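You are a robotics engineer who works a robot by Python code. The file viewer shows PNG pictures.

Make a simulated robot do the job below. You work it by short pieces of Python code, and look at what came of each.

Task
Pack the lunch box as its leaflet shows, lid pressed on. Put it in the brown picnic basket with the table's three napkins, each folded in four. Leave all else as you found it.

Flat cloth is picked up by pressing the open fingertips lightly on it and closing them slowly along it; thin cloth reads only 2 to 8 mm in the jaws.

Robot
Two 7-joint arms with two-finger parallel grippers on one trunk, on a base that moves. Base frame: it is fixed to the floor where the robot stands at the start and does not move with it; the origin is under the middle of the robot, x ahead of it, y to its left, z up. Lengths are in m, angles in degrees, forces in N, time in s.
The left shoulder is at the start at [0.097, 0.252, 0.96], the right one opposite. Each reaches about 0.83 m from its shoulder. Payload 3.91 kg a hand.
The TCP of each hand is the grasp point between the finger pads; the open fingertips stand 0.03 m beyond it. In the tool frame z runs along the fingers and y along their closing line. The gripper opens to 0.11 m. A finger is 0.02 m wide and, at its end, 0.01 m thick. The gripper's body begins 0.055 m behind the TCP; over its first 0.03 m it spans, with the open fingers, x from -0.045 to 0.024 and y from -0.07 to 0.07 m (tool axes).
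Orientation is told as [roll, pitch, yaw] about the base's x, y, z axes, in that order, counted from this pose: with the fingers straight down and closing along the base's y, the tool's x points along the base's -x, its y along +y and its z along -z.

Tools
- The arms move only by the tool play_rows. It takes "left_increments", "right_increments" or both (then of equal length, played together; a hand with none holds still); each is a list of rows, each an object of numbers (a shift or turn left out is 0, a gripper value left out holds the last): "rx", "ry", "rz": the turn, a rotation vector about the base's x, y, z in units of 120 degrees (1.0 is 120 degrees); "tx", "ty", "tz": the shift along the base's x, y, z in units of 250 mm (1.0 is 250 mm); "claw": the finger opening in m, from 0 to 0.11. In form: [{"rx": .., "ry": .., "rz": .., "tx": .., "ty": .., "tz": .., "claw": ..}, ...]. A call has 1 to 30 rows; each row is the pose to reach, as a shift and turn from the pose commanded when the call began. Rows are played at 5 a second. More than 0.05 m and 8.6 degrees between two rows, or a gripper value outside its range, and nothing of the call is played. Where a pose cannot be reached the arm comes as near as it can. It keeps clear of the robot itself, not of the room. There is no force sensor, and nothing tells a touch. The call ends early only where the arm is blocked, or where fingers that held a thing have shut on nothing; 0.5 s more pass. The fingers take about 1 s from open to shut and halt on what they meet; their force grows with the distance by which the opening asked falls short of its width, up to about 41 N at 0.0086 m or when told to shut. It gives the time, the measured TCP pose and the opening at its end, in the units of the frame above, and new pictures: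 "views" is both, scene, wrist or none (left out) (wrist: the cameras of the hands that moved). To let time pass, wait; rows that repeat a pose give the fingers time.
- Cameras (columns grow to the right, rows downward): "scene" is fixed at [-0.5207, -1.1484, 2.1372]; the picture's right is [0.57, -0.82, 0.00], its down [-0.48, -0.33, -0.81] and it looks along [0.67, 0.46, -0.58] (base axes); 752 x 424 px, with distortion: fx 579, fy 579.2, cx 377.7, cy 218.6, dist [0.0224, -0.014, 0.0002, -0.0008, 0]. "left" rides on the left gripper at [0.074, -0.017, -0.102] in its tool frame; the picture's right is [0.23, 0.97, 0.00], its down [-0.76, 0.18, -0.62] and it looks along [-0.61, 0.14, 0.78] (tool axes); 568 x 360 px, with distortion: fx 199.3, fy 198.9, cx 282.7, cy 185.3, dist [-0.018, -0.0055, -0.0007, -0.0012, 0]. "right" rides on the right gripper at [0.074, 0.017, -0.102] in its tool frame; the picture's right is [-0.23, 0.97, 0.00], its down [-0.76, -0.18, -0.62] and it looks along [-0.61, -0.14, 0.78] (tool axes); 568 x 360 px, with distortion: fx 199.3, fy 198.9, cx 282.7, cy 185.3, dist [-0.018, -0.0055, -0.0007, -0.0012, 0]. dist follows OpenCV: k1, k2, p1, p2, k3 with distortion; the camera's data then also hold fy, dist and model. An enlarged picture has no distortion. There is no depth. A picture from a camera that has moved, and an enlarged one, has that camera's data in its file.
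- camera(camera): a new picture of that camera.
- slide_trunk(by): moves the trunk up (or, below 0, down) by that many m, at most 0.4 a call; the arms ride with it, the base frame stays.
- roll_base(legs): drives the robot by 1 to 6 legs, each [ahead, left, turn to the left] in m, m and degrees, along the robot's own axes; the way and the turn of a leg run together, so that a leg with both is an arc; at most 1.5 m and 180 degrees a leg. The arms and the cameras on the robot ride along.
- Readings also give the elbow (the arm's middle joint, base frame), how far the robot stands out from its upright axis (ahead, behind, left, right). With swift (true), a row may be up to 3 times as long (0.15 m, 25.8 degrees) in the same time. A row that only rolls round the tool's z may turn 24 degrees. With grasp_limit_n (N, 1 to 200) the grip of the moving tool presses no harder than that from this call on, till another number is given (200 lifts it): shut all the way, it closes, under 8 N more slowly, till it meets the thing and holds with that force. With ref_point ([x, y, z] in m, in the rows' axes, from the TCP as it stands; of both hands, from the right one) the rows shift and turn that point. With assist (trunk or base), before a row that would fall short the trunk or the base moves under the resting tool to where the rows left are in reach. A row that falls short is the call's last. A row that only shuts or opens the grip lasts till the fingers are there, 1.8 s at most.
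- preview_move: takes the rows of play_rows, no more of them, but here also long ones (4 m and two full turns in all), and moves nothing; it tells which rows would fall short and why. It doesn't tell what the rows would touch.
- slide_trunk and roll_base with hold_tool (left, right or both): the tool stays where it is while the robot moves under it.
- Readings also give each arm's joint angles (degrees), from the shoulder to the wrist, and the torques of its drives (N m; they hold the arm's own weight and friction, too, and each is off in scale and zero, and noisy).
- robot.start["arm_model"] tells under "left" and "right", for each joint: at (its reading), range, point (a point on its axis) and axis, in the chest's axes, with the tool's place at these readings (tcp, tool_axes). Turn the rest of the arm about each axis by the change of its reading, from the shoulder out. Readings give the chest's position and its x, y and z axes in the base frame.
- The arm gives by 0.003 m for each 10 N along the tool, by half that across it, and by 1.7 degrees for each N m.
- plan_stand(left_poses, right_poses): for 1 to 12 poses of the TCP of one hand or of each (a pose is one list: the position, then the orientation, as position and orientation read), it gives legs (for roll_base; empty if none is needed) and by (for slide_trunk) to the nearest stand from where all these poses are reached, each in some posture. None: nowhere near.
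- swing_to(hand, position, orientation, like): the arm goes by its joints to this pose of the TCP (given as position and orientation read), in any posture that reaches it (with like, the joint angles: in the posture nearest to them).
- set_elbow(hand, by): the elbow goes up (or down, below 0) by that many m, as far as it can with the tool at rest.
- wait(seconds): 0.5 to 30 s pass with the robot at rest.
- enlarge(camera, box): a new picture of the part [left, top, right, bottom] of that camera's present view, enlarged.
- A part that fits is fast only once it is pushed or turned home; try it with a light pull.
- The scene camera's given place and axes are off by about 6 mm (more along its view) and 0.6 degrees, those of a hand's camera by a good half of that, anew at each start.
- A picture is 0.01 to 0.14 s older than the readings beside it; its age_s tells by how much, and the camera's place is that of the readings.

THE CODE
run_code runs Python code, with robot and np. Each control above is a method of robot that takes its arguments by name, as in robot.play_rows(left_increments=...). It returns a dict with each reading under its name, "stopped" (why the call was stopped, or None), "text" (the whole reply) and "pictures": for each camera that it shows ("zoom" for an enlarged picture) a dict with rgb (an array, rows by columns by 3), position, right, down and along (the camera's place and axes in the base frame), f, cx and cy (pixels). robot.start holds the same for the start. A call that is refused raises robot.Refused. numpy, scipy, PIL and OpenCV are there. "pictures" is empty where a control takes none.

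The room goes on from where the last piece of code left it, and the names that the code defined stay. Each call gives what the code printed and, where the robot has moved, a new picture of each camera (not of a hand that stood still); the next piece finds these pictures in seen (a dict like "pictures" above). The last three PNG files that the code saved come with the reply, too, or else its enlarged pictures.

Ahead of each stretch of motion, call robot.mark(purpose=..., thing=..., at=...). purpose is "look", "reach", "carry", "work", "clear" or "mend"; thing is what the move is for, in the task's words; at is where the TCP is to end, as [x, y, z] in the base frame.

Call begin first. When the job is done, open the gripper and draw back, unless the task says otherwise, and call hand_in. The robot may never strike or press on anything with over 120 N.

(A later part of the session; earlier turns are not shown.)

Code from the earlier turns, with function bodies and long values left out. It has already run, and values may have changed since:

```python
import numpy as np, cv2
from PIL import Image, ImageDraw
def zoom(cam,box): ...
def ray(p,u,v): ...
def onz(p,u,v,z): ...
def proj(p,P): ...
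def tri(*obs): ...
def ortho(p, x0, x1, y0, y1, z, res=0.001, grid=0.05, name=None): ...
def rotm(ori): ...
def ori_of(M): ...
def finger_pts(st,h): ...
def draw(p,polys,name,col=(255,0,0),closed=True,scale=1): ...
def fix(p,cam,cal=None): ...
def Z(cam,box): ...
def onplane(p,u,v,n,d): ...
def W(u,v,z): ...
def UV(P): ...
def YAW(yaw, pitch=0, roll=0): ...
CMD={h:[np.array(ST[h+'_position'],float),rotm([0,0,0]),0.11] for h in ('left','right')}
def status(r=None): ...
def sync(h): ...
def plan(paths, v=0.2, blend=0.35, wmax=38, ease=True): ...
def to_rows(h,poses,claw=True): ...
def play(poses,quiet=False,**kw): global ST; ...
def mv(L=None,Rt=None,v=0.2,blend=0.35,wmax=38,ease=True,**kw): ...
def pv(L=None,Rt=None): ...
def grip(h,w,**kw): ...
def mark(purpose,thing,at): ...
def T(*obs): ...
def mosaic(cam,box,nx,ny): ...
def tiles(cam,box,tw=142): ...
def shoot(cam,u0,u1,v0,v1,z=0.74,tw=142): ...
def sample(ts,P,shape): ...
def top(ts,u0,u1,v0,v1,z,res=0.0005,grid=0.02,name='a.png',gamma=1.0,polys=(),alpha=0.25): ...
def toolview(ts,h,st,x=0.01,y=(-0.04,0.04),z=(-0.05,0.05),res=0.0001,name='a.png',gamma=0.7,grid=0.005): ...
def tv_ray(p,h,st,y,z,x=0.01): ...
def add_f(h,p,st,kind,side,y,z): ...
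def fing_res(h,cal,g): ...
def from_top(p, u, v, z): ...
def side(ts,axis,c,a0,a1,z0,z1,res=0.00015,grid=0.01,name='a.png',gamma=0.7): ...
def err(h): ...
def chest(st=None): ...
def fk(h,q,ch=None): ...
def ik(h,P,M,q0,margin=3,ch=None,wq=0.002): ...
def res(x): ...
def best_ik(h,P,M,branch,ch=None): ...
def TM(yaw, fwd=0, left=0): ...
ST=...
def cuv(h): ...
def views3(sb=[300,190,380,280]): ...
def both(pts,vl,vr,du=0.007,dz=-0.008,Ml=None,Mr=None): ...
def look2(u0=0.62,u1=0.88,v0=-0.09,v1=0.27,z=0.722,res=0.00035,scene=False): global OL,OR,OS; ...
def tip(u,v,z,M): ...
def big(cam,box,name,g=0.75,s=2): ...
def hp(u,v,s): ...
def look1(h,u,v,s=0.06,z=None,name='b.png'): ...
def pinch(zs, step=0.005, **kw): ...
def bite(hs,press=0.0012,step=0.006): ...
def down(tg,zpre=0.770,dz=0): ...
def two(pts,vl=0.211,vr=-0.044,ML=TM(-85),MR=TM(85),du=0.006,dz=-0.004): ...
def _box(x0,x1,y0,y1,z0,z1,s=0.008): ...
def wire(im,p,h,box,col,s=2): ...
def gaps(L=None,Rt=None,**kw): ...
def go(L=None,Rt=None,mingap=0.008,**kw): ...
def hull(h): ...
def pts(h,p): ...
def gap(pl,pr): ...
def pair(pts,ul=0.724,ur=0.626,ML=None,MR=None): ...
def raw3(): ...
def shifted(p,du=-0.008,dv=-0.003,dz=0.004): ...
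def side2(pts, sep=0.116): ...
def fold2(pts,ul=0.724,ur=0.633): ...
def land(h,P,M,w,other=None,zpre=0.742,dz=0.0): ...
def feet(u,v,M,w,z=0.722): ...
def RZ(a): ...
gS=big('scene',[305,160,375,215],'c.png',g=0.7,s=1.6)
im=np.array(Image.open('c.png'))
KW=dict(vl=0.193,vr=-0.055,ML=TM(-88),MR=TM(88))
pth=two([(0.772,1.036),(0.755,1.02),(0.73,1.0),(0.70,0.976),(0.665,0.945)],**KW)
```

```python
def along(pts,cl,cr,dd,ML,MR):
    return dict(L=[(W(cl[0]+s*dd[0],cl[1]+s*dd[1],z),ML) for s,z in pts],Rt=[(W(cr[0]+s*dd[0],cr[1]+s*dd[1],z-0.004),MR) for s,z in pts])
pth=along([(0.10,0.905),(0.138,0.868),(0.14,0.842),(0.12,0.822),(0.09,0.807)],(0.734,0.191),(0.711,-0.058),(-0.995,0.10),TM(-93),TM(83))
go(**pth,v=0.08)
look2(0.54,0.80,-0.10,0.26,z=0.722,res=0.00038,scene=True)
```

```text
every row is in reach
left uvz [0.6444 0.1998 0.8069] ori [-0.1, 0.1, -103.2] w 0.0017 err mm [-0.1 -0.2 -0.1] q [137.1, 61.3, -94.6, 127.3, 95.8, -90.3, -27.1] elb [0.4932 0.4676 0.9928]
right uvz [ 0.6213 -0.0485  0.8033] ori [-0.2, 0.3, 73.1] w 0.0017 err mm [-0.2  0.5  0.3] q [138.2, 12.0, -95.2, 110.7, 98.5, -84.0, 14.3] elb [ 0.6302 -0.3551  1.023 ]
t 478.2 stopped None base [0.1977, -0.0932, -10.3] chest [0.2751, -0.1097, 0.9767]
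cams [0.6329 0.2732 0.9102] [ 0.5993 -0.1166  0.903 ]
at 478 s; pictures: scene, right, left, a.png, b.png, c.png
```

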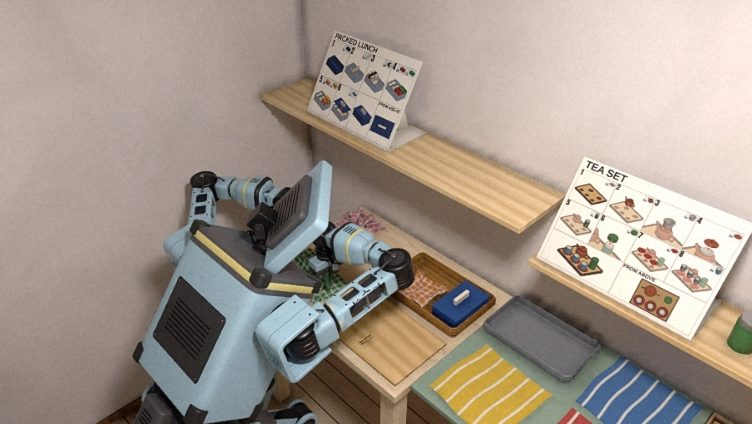

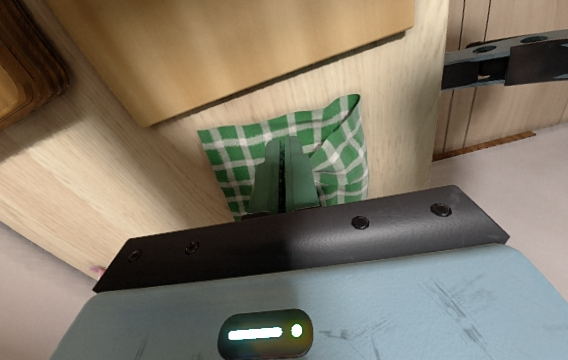

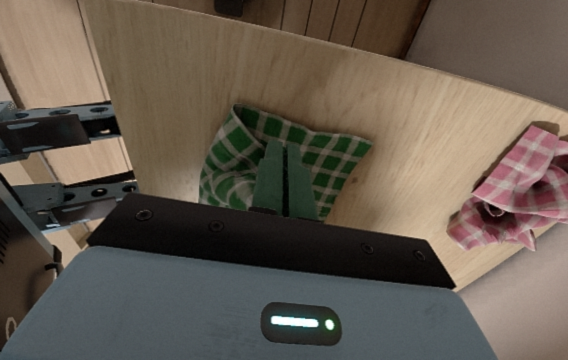

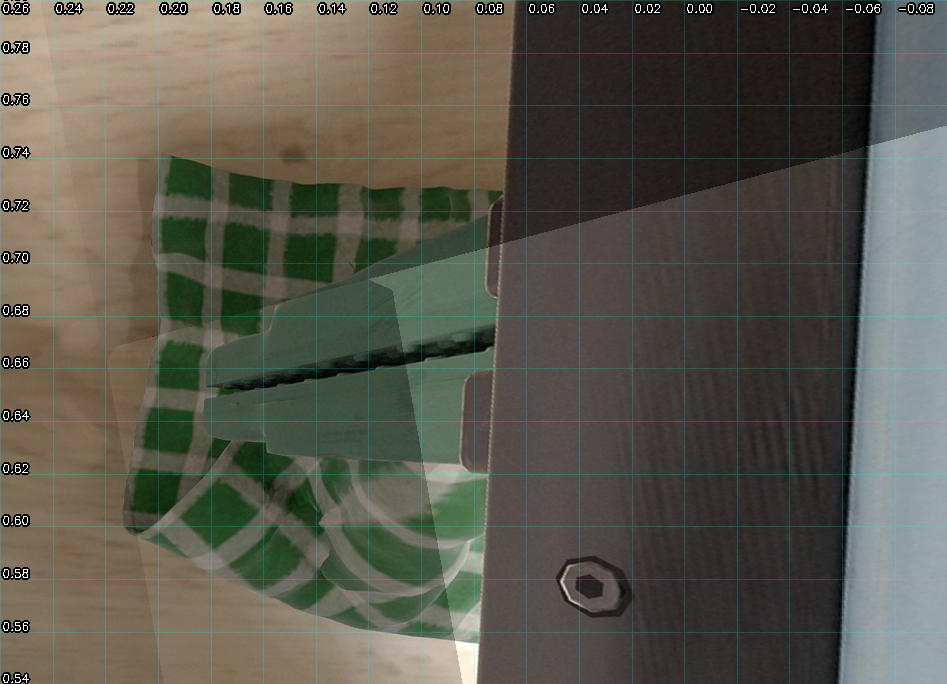

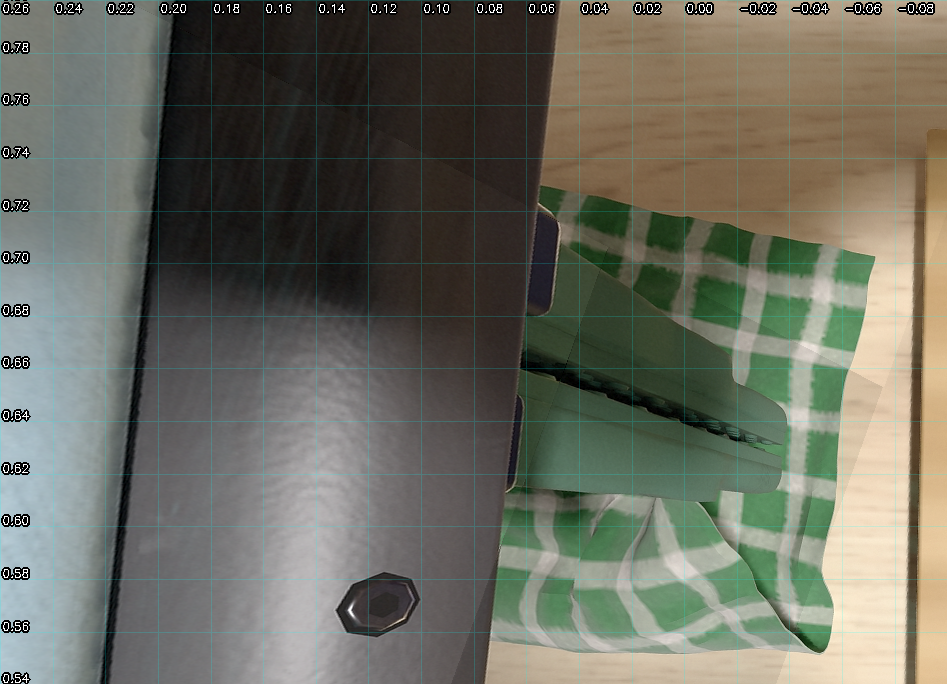

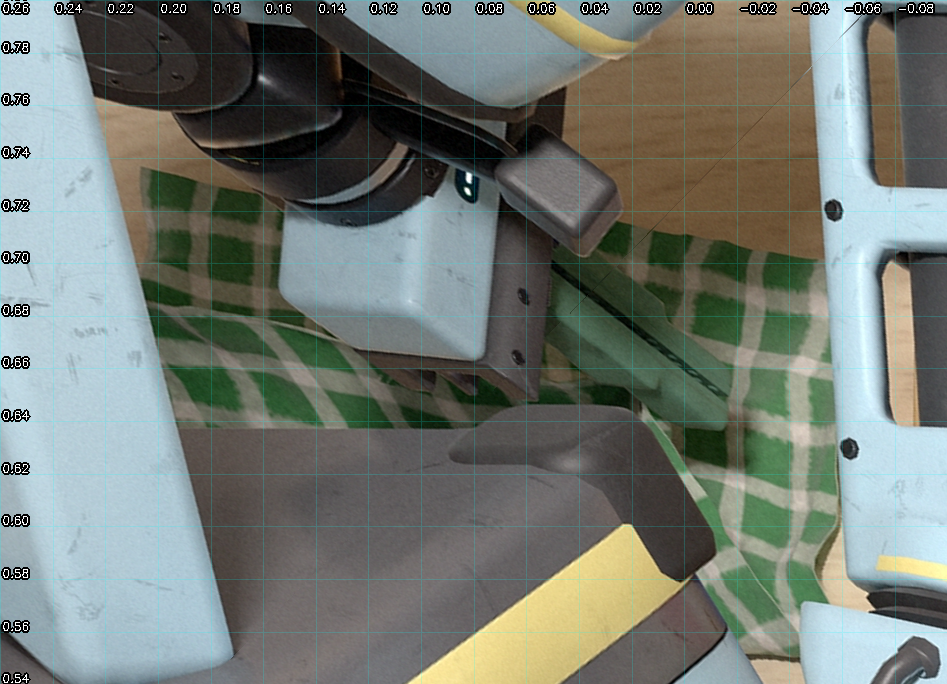

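```python
mark('work','green napkin',W(0.734,0.199,0.765))
ML_,MR_=TM(-95,-6,0),TM(80,-6,0)
go(L=[tip(0.695,0.203,0.762,TM(-94,-3)),tip(0.732,0.199,0.737,ML_)],Rt=[tip(0.666,-0.055,0.758,TM(82,-3)),tip(0.697,-0.061,0.733,MR_)],v=0.06)
look2(0.54,0.80,-0.10,0.26,z=0.724,res=0.00038,scene=True)
```

```text
every row is in reach
left uvz [0.7351 0.1981 0.7667] ori [-5.6, -0.4, -105.0] w 0.0017 err mm [-0.1 -0.9 -0.1] q [132.1, 49.9, -97.3, 102.9, 96.3, -89.0, -42.0] elb [0.5464 0.4252 0.9789]
right uvz [ 0.6998 -0.0609  0.7626] ori [5.6, 1.0, 70.4] w 0.0017 err mm [-0.3  0.1 -0.2] q [132.0, 12.2, -97.3, 92.8, 99.6, -84.5, -1.2] elb [ 0.6345 -0.3561  0.9849]
t 480.7 stopped None base [0.1977, -0.0932, -10.3] chest [0.2752, -0.1096, 0.9761]
cams [0.7355 0.2721 0.8702] [ 0.6848 -0.1282  0.8643]
at 481 s; pictures: scene, right, left, a.png, b.png, c.png
```

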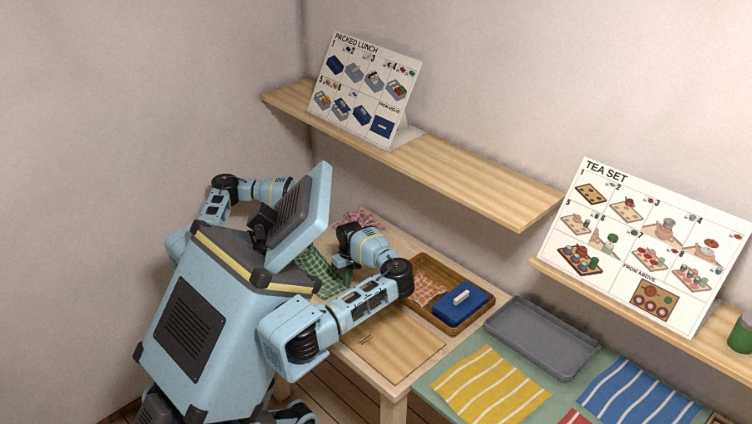

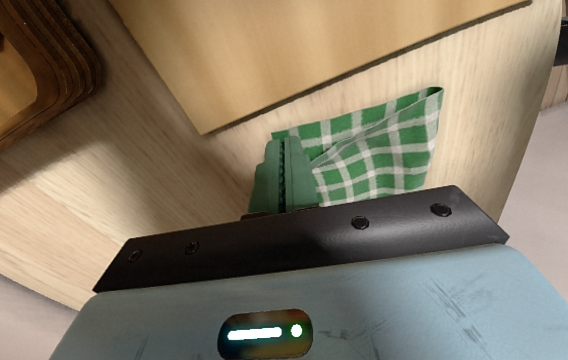

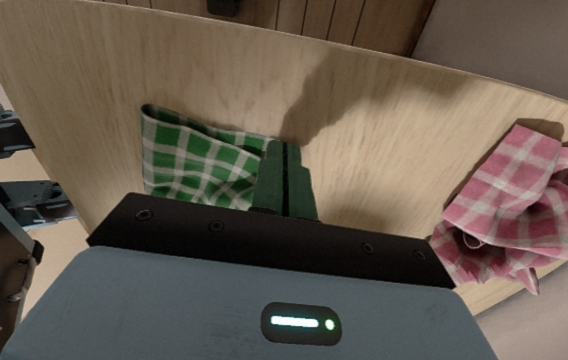

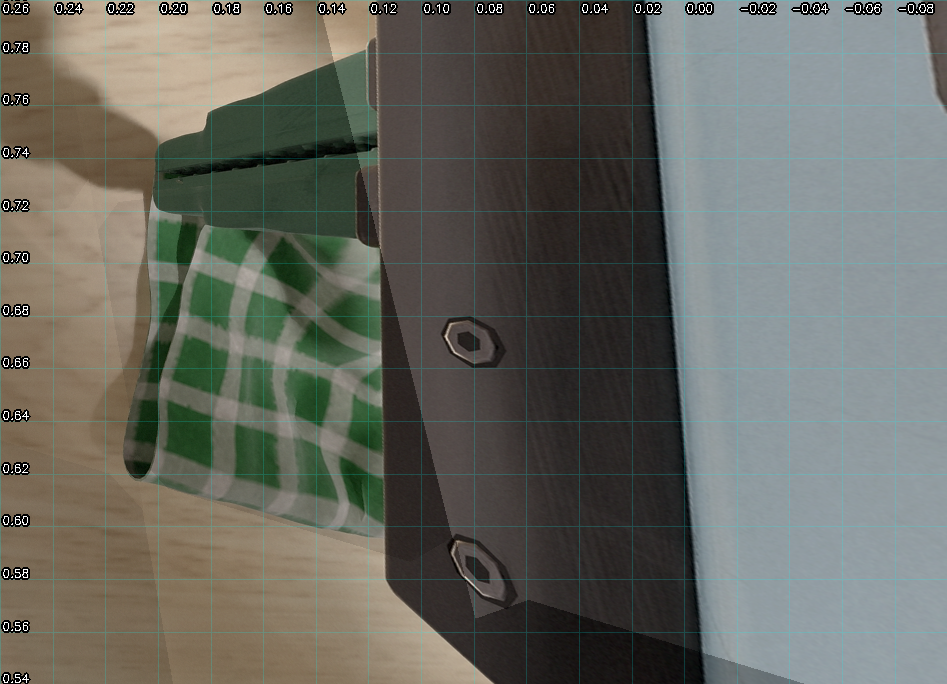

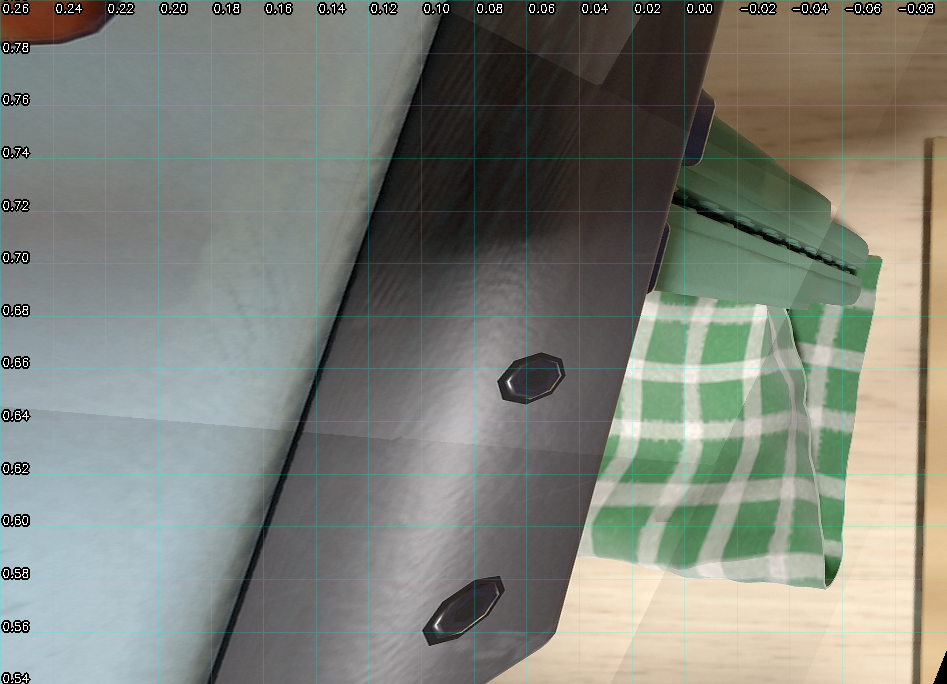

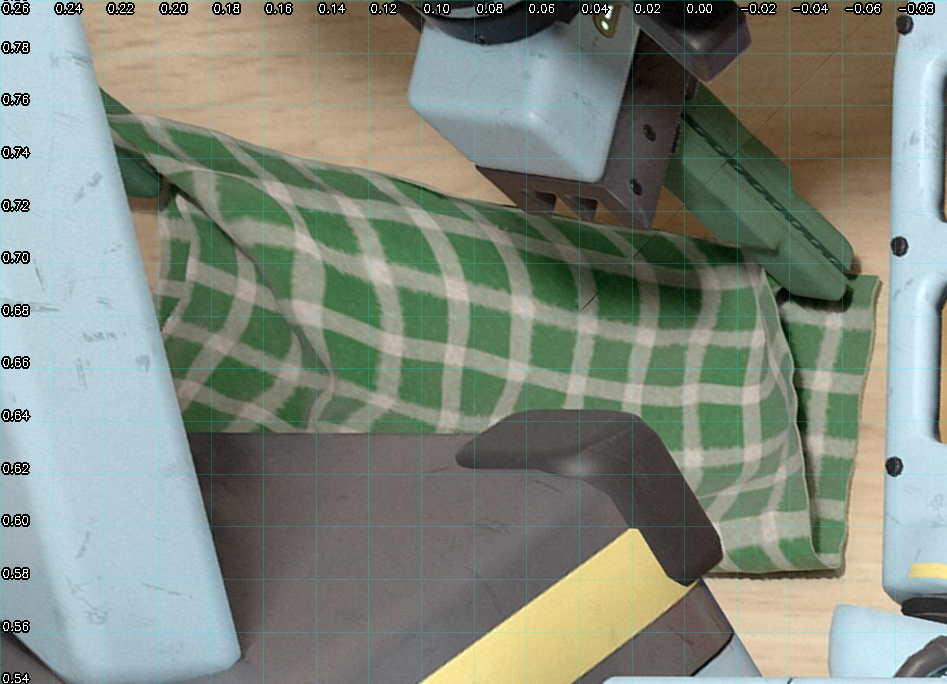

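```python
mark('clear','green napkin',W(0.70,-0.05,0.82))
def letgo(hs,w=0.02,rise=(0,0,0.003,0.012,0.028)):
    return {h:[(CMD[h][0]+np.array([0,0,dz+0.0003*(i==1)]),CMD[h][1],w) for i,dz in enumerate(rise)] for h in hs}
play(letgo(['left','right']),quiet=True)
go(L=[(W(0.725,0.205,0.845),TM(-97,-3,-14),0.08)],Rt=[(W(0.685,-0.035,0.835),TM(45,-2,6),0.07)],v=0.1)
look2(0.54,0.80,-0.10,0.26,z=0.724,res=0.00038,scene=True)
```

```text
every row is in reach
left uvz [0.7256 0.2051 0.8453] ori [-1.3, -14.1, -106.7] w 0.0803 err mm [0.6 0.1 0.3] q [136.2, 58.1, -89.7, 105.3, 107.8, -87.8, -48.5] elb [0.5083 0.4573 0.9938]
right uvz [ 0.685  -0.0348  0.8348] ori [5.5, -2.7, 35.1] w 0.0699 err mm [ 0.   0.2 -0.2] q [139.9, 12.3, -93.9, 97.1, 104.4, -81.8, 38.3] elb [ 0.6285 -0.3563  1.0321]
t 484.0 stopped None base [0.1978, -0.0932, -10.3] chest [0.2754, -0.1096, 0.9758]
cams [0.7232 0.3016 0.9277] [ 0.6297 -0.0847  0.932 ]
at 484 s; pictures: scene, right, left, a.png, b.png, c.png
```

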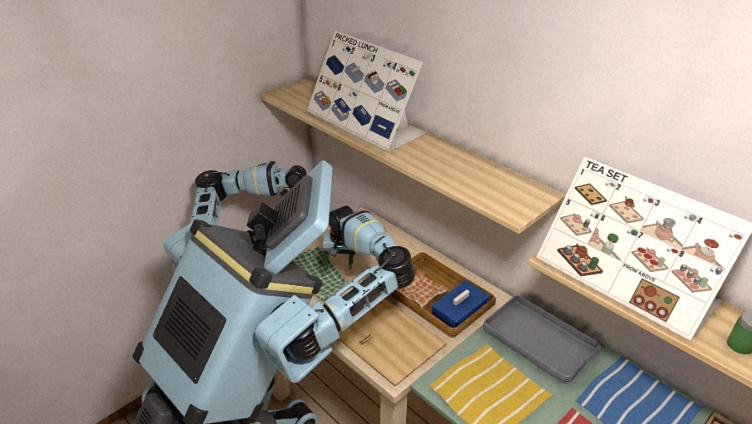

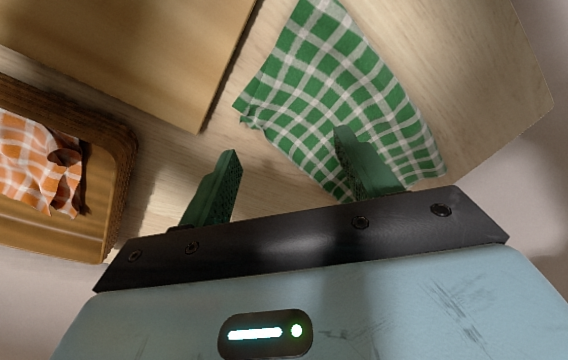

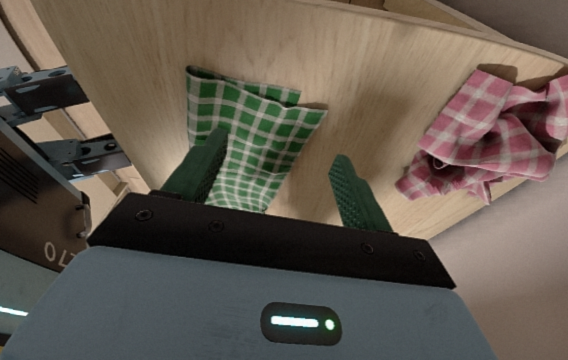

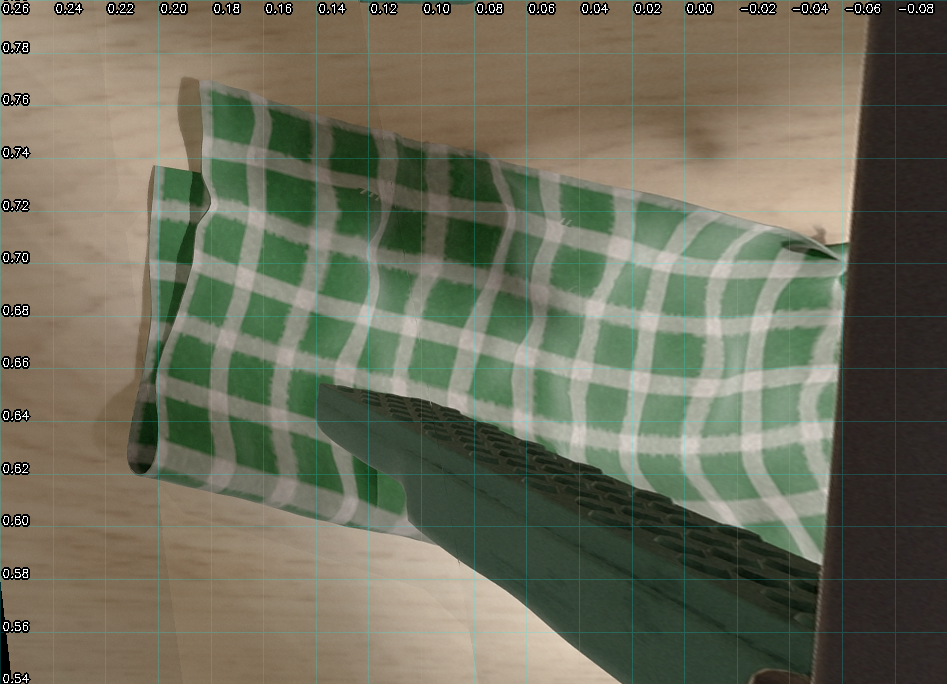

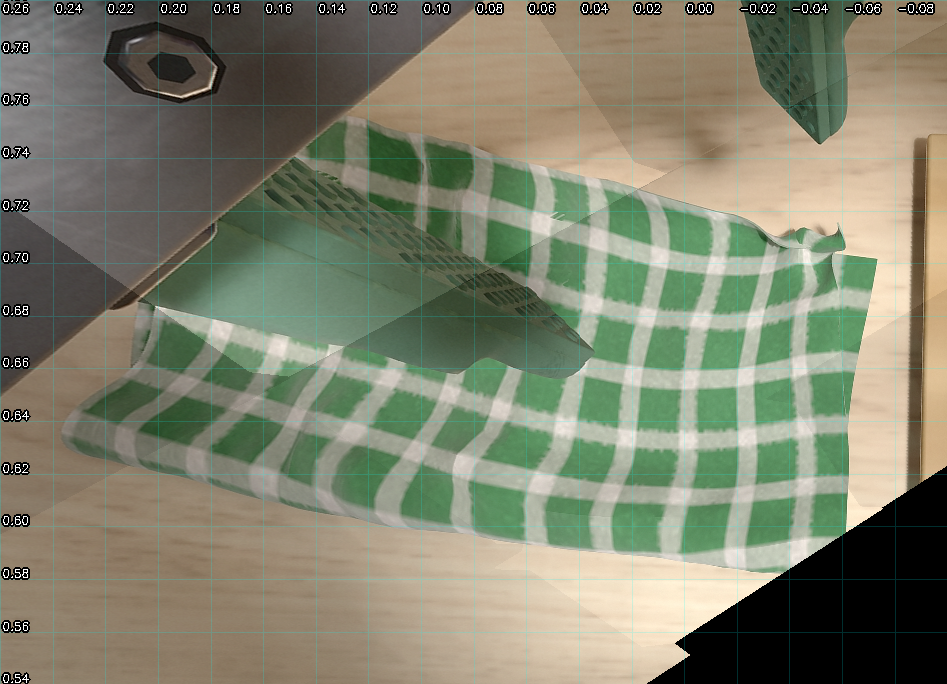

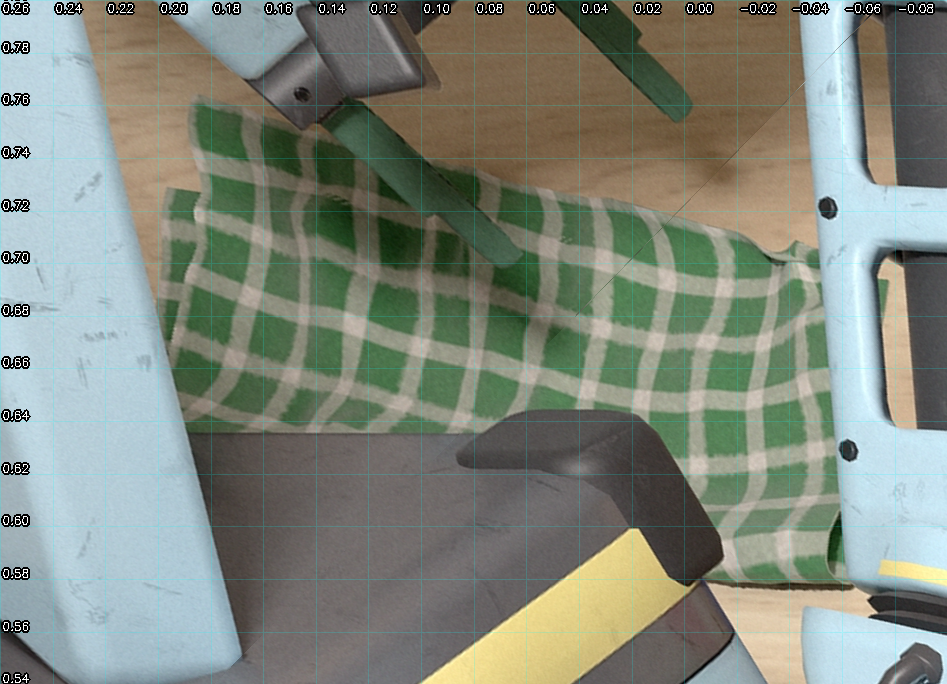

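```python
gR=big('right',[205,85,300,145],'a.png',g=0.8,s=2)
gL=big('left',[255,70,350,130],'b.png',g=0.7,s=2)
gS=big('scene',[338,270,368,290],'c.png',g=0.9,s=1.4)
```

```text
at 484 s; pictures: a.png, b.png, c.png
```

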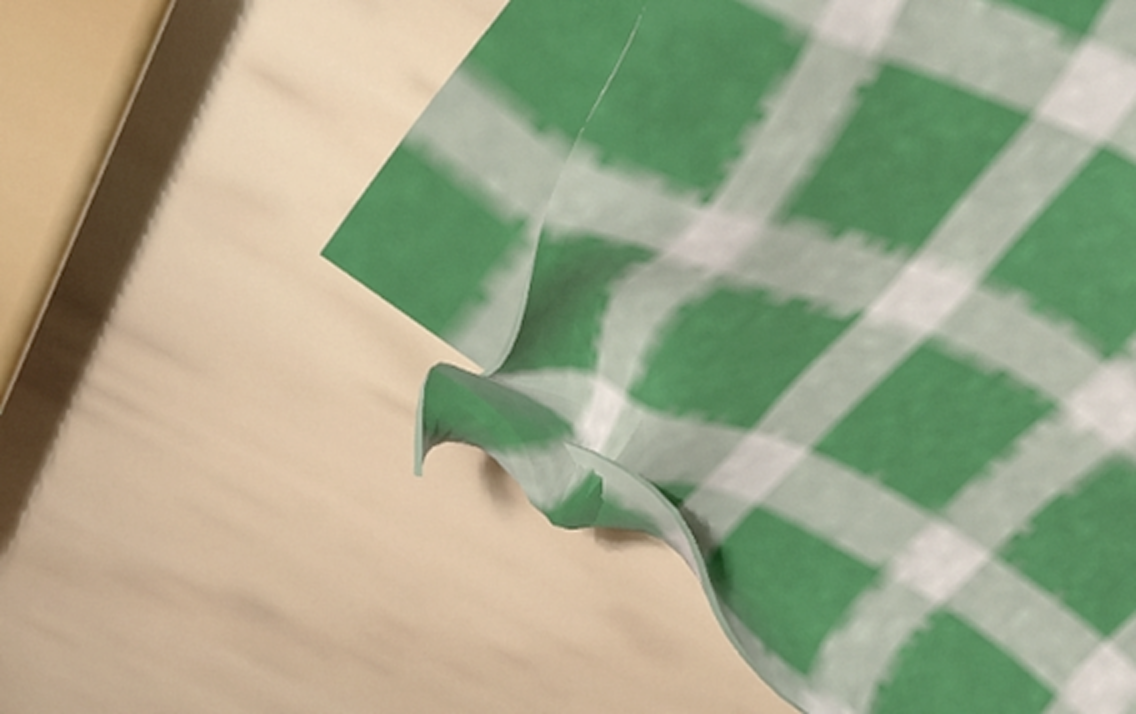

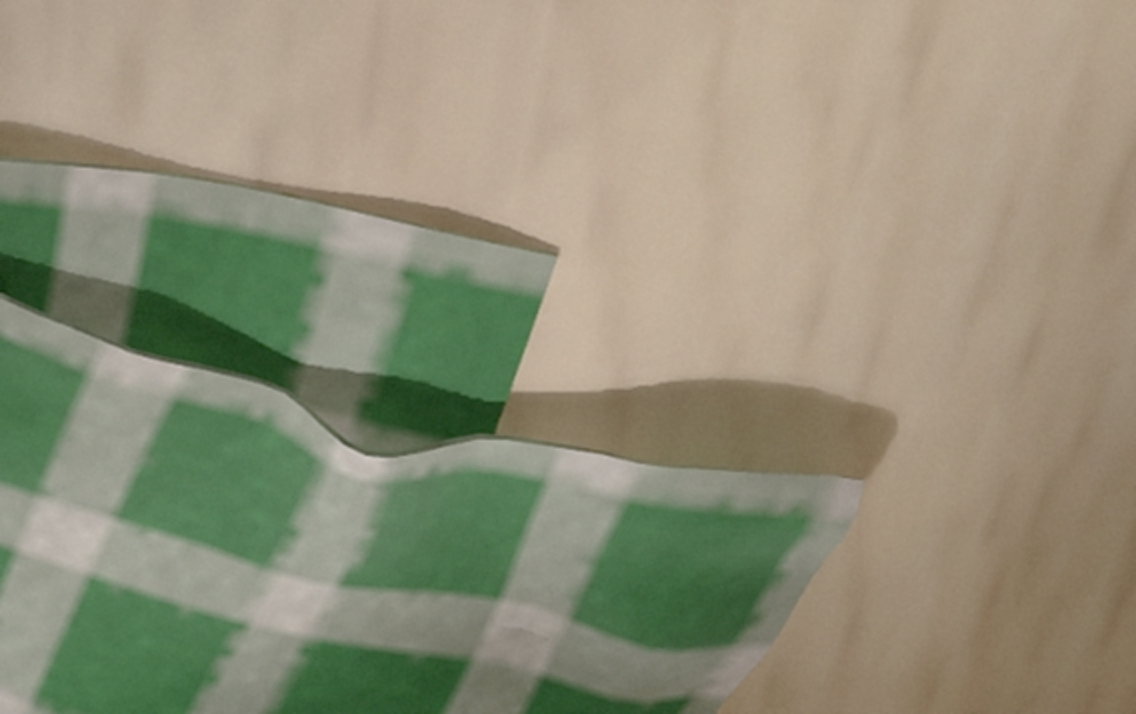

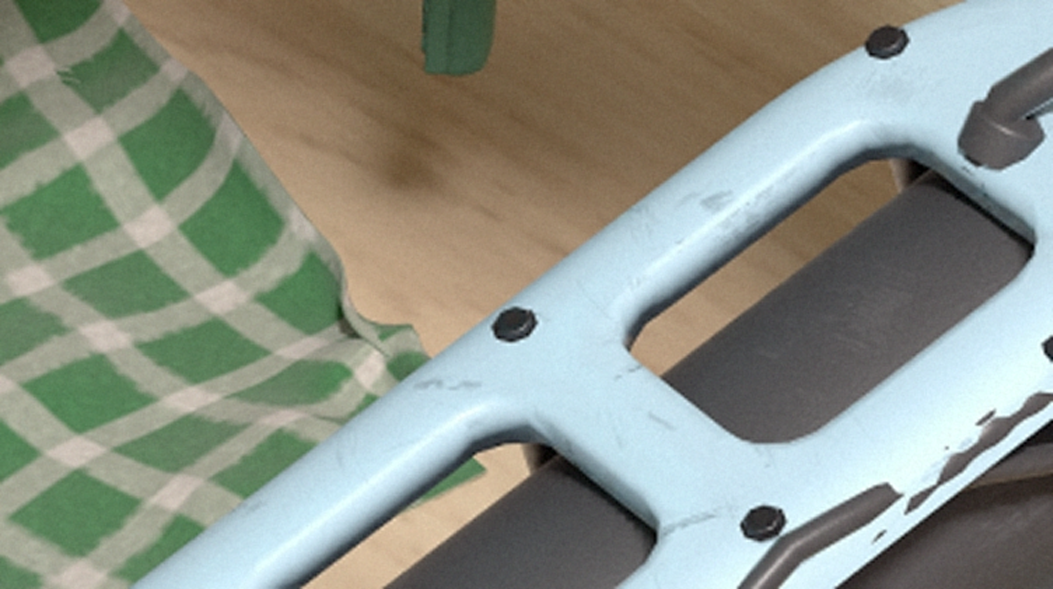

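```python
Mm=TM(-10)
mark('reach','green napkin',W(0.667,0.068,0.749))
go(Rt=[tip(0.672,0.04,0.785,TM(8,0,2))+(0.05,),tip(0.667,0.068,0.745,Mm)+(0.046,),tip(0.667,0.068,0.728,Mm),tip(0.667,0.068,0.7185,Mm)],v=[0.12,0.09,0.05,0.025],blend=0.2,wmax=42)
tq0=ST['right_torques'] if 'right_torques' in ST else [k for k in ST if 'torq' in k]; print(tq0)
gR=big('right',[215,100,375,200],'a.png',g=0.7,s=2)
gL=big('left',[200,130,330,212],'b.png',g=0.7,s=2)
gS=big('scene',[298,245,358,285],'c.png',g=0.9,s=1.4)
```

```text
every row is in reach
left uvz [0.7252 0.205  0.8454] ori [-1.3, -14.0, -106.7] w 0.0803 err mm [0.2 0.  0.4] q [136.4, 58.1, -89.6, 105.3, 107.8, -87.9, -48.4] elb [0.5094 0.4575 0.993 ]
right uvz [0.6669 0.0687 0.7512] ori [0.2, 0.2, -19.8] w 0.0438 err mm [-0.1  0.7  2.7] q [137.2, -9.7, -104.2, 80.8, 102.3, -75.9, 97.2] elb [ 0.6254 -0.2299  1.0082]
t 486.8 stopped None base [0.1977, -0.0932, -10.3] chest [0.2752, -0.1098, 0.9748]
['left_joint torques', 'right_joint torques']
at 487 s; pictures: scene, right, a.png, b.png, c.png
```

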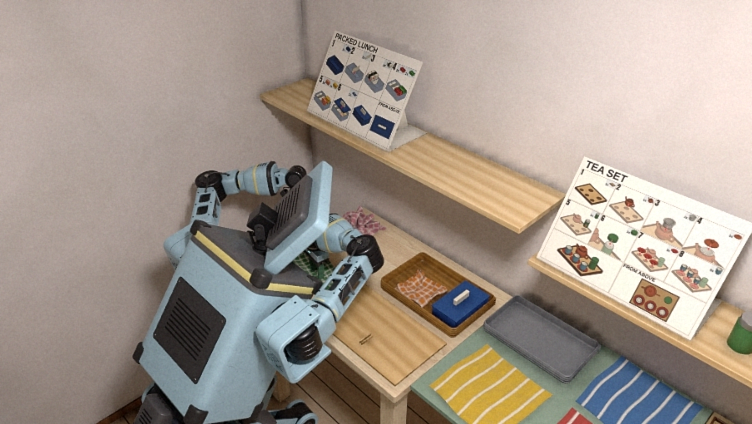

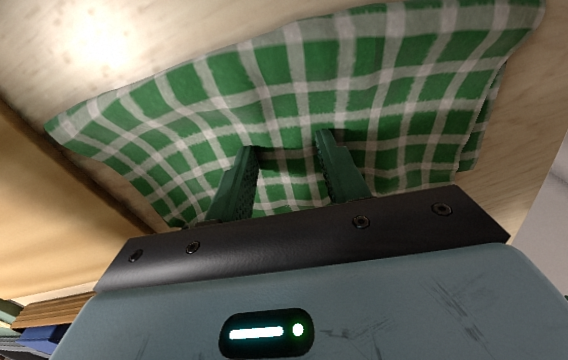

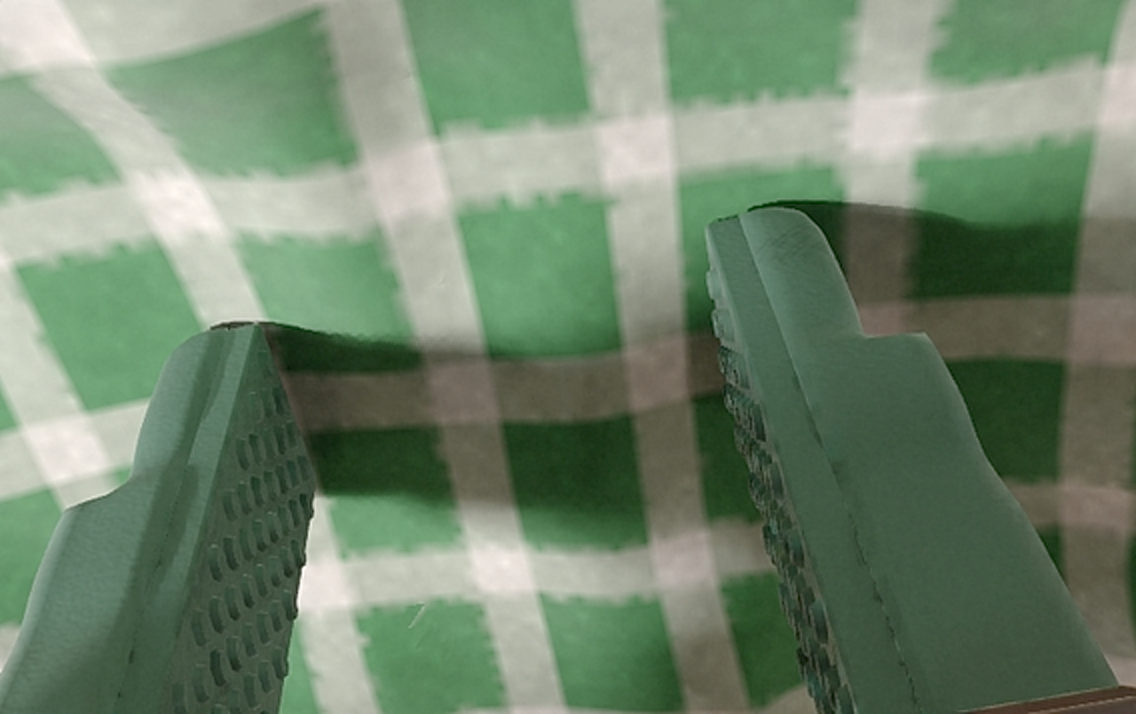

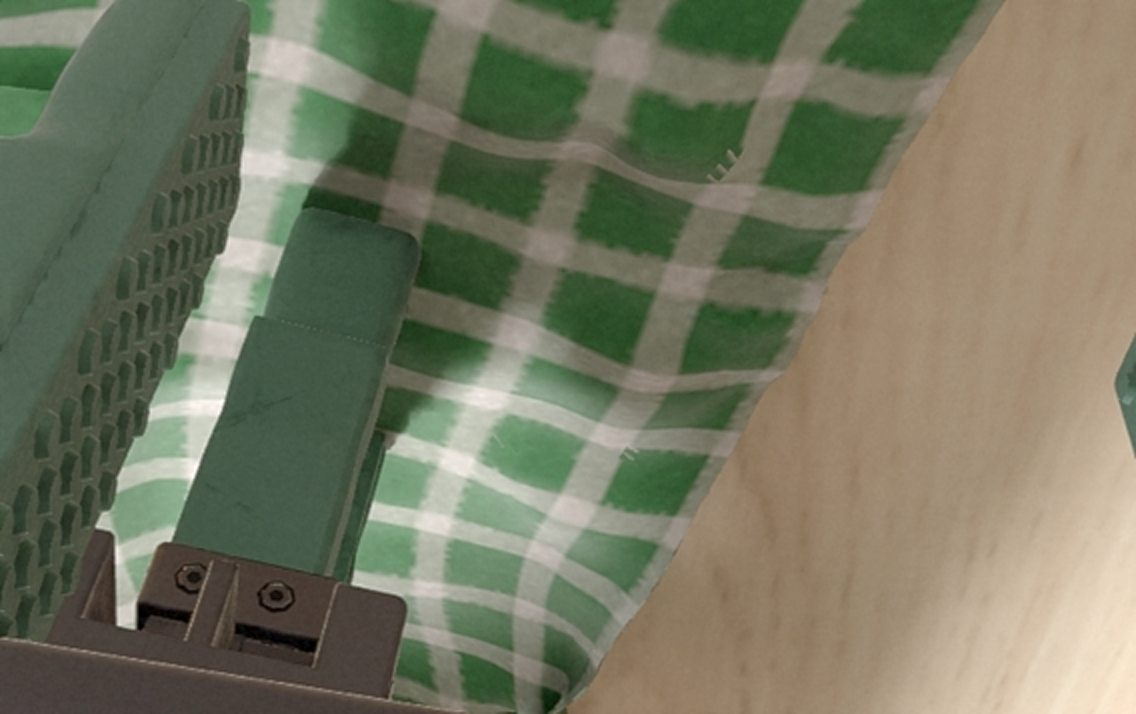

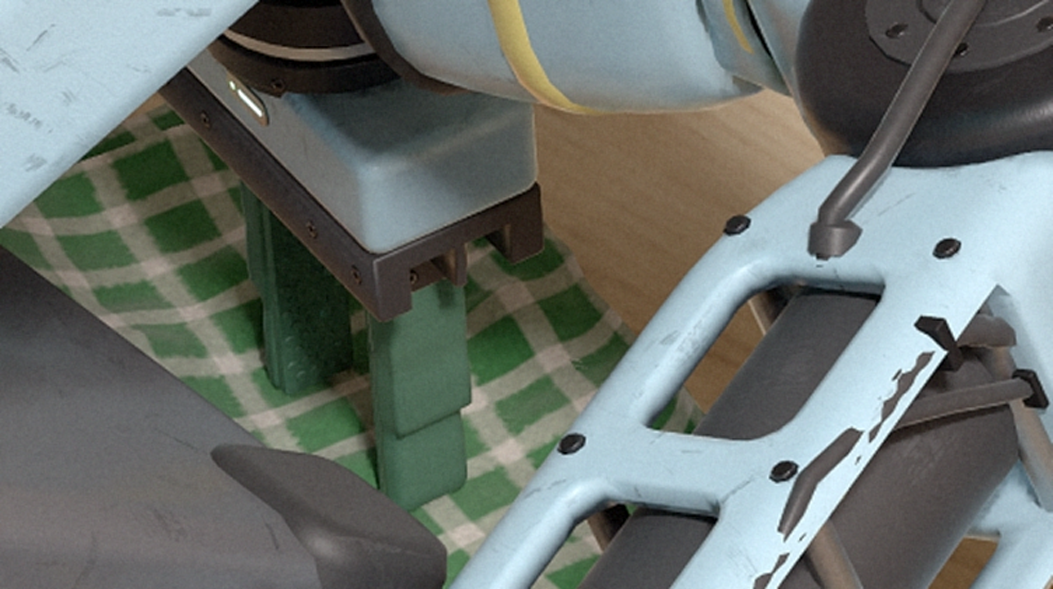

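```python
bite(['right'],press=0.0012,step=0.006)
gR=big('right',[215,100,375,200],'a.png',g=0.7,s=2)
OL=shoot('left',0.54,0.80,-0.10,0.26,0.724,tw=160); top(OL,0.54,0.80,-0.10,0.26,0.724,res=0.00038,grid=0.02,name='b.png',alpha=0.18,gamma=0.8)
gS=big('scene',[298,245,358,285],'c.png',g=0.9,s=1.4)
```

```text
pinch {'right': (0.0023, array([-0. ,  0.8,  1.6]))} 2.7 s
at 490 s; pictures: scene, right, a.png, b.png, c.png
```

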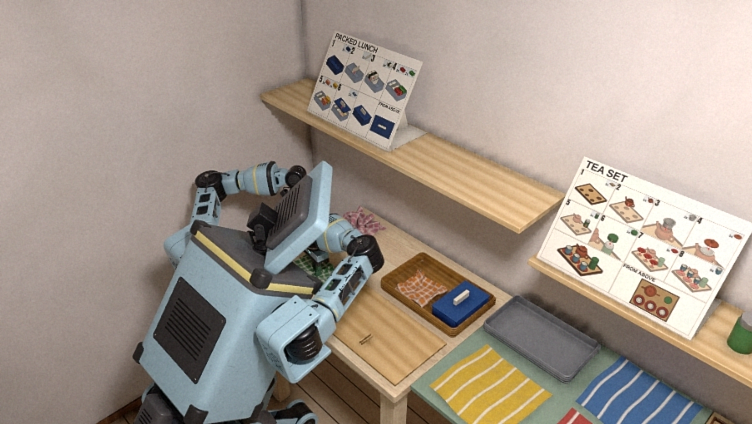

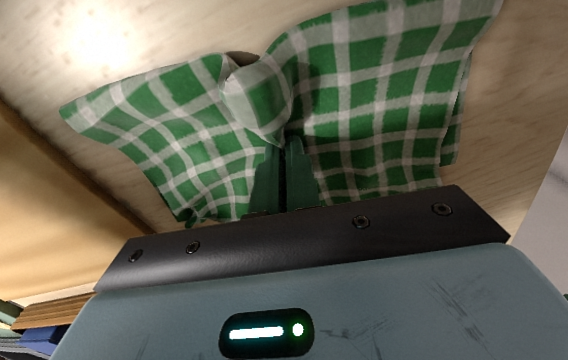

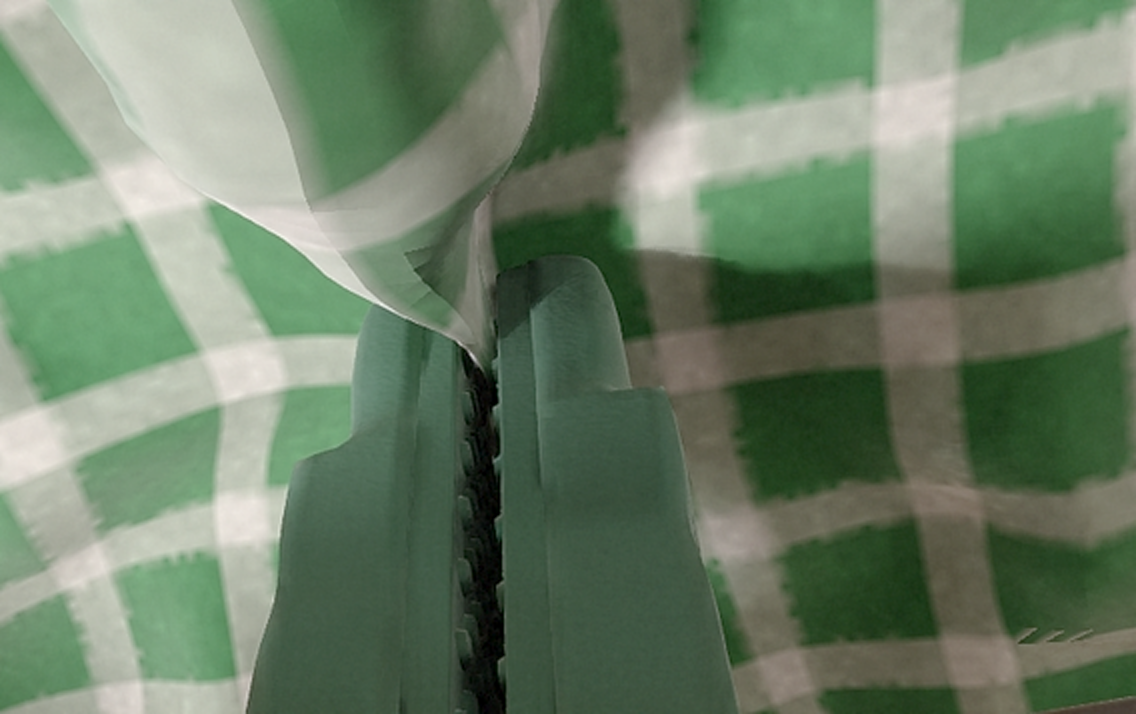

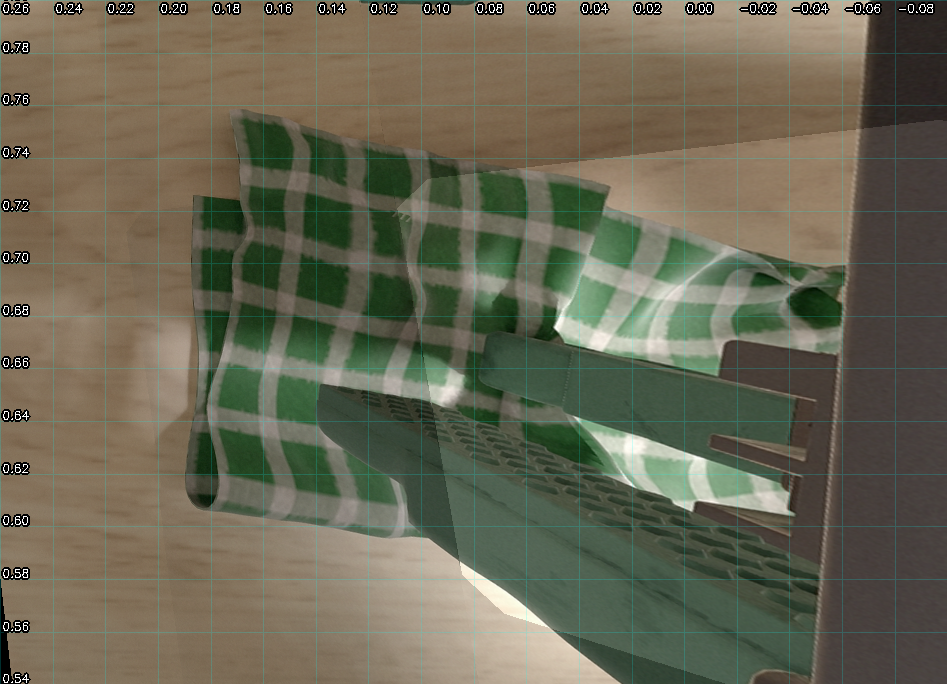

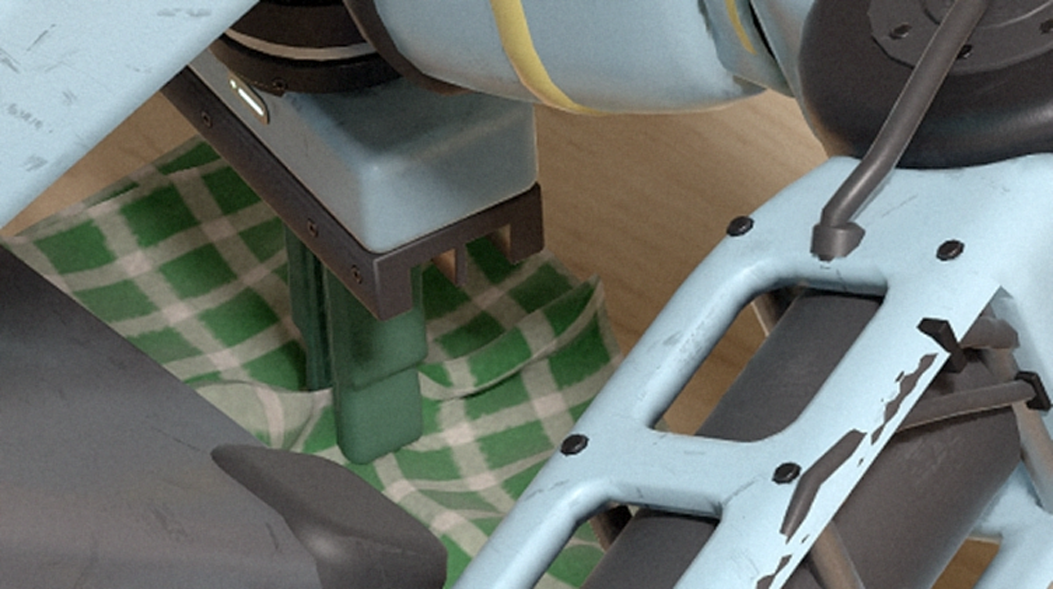

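```python
mark('work','green napkin',W(0.72,0.0,0.90))
go(L=[(W(0.735,0.215,0.85),TM(-97,-5,-30),0.09)],Rt=[tip(0.668,0.066,0.775,TM(-10,0,2))],v=0.07)
gR=big('right',[130,10,450,215],'a.png',g=0.7,s=2)
gL=big('left',[180,60,400,215],'b.png',g=0.7,s=2)
gS=big('scene',[298,240,368,290],'c.png',g=0.9,s=1.4)
```

```text
every row is in reach
left uvz [0.7357 0.2143 0.8504] ori [-1.3, -30.2, -106.8] w 0.0893 err mm [ 0.7 -0.7  0.4] q [130.6, 62.2, -85.0, 99.1, 119.1, -82.7, -59.6] elb [0.4918 0.4707 0.9751]
right uvz [0.6686 0.0652 0.8046] ori [1.9, 0.8, -19.8] w 0.0023 err mm [ 0.6  0.2 -0.4] q [141.7, -7.2, -99.9, 82.3, 106.1, -78.6, 96.3] elb [ 0.6229 -0.2436  1.0371]
t 490.9 stopped None base [0.1977, -0.0932, -10.3] chest [0.2755, -0.1098, 0.9751]
at 491 s; pictures: scene, right, left, a.png, b.png, c.png
```

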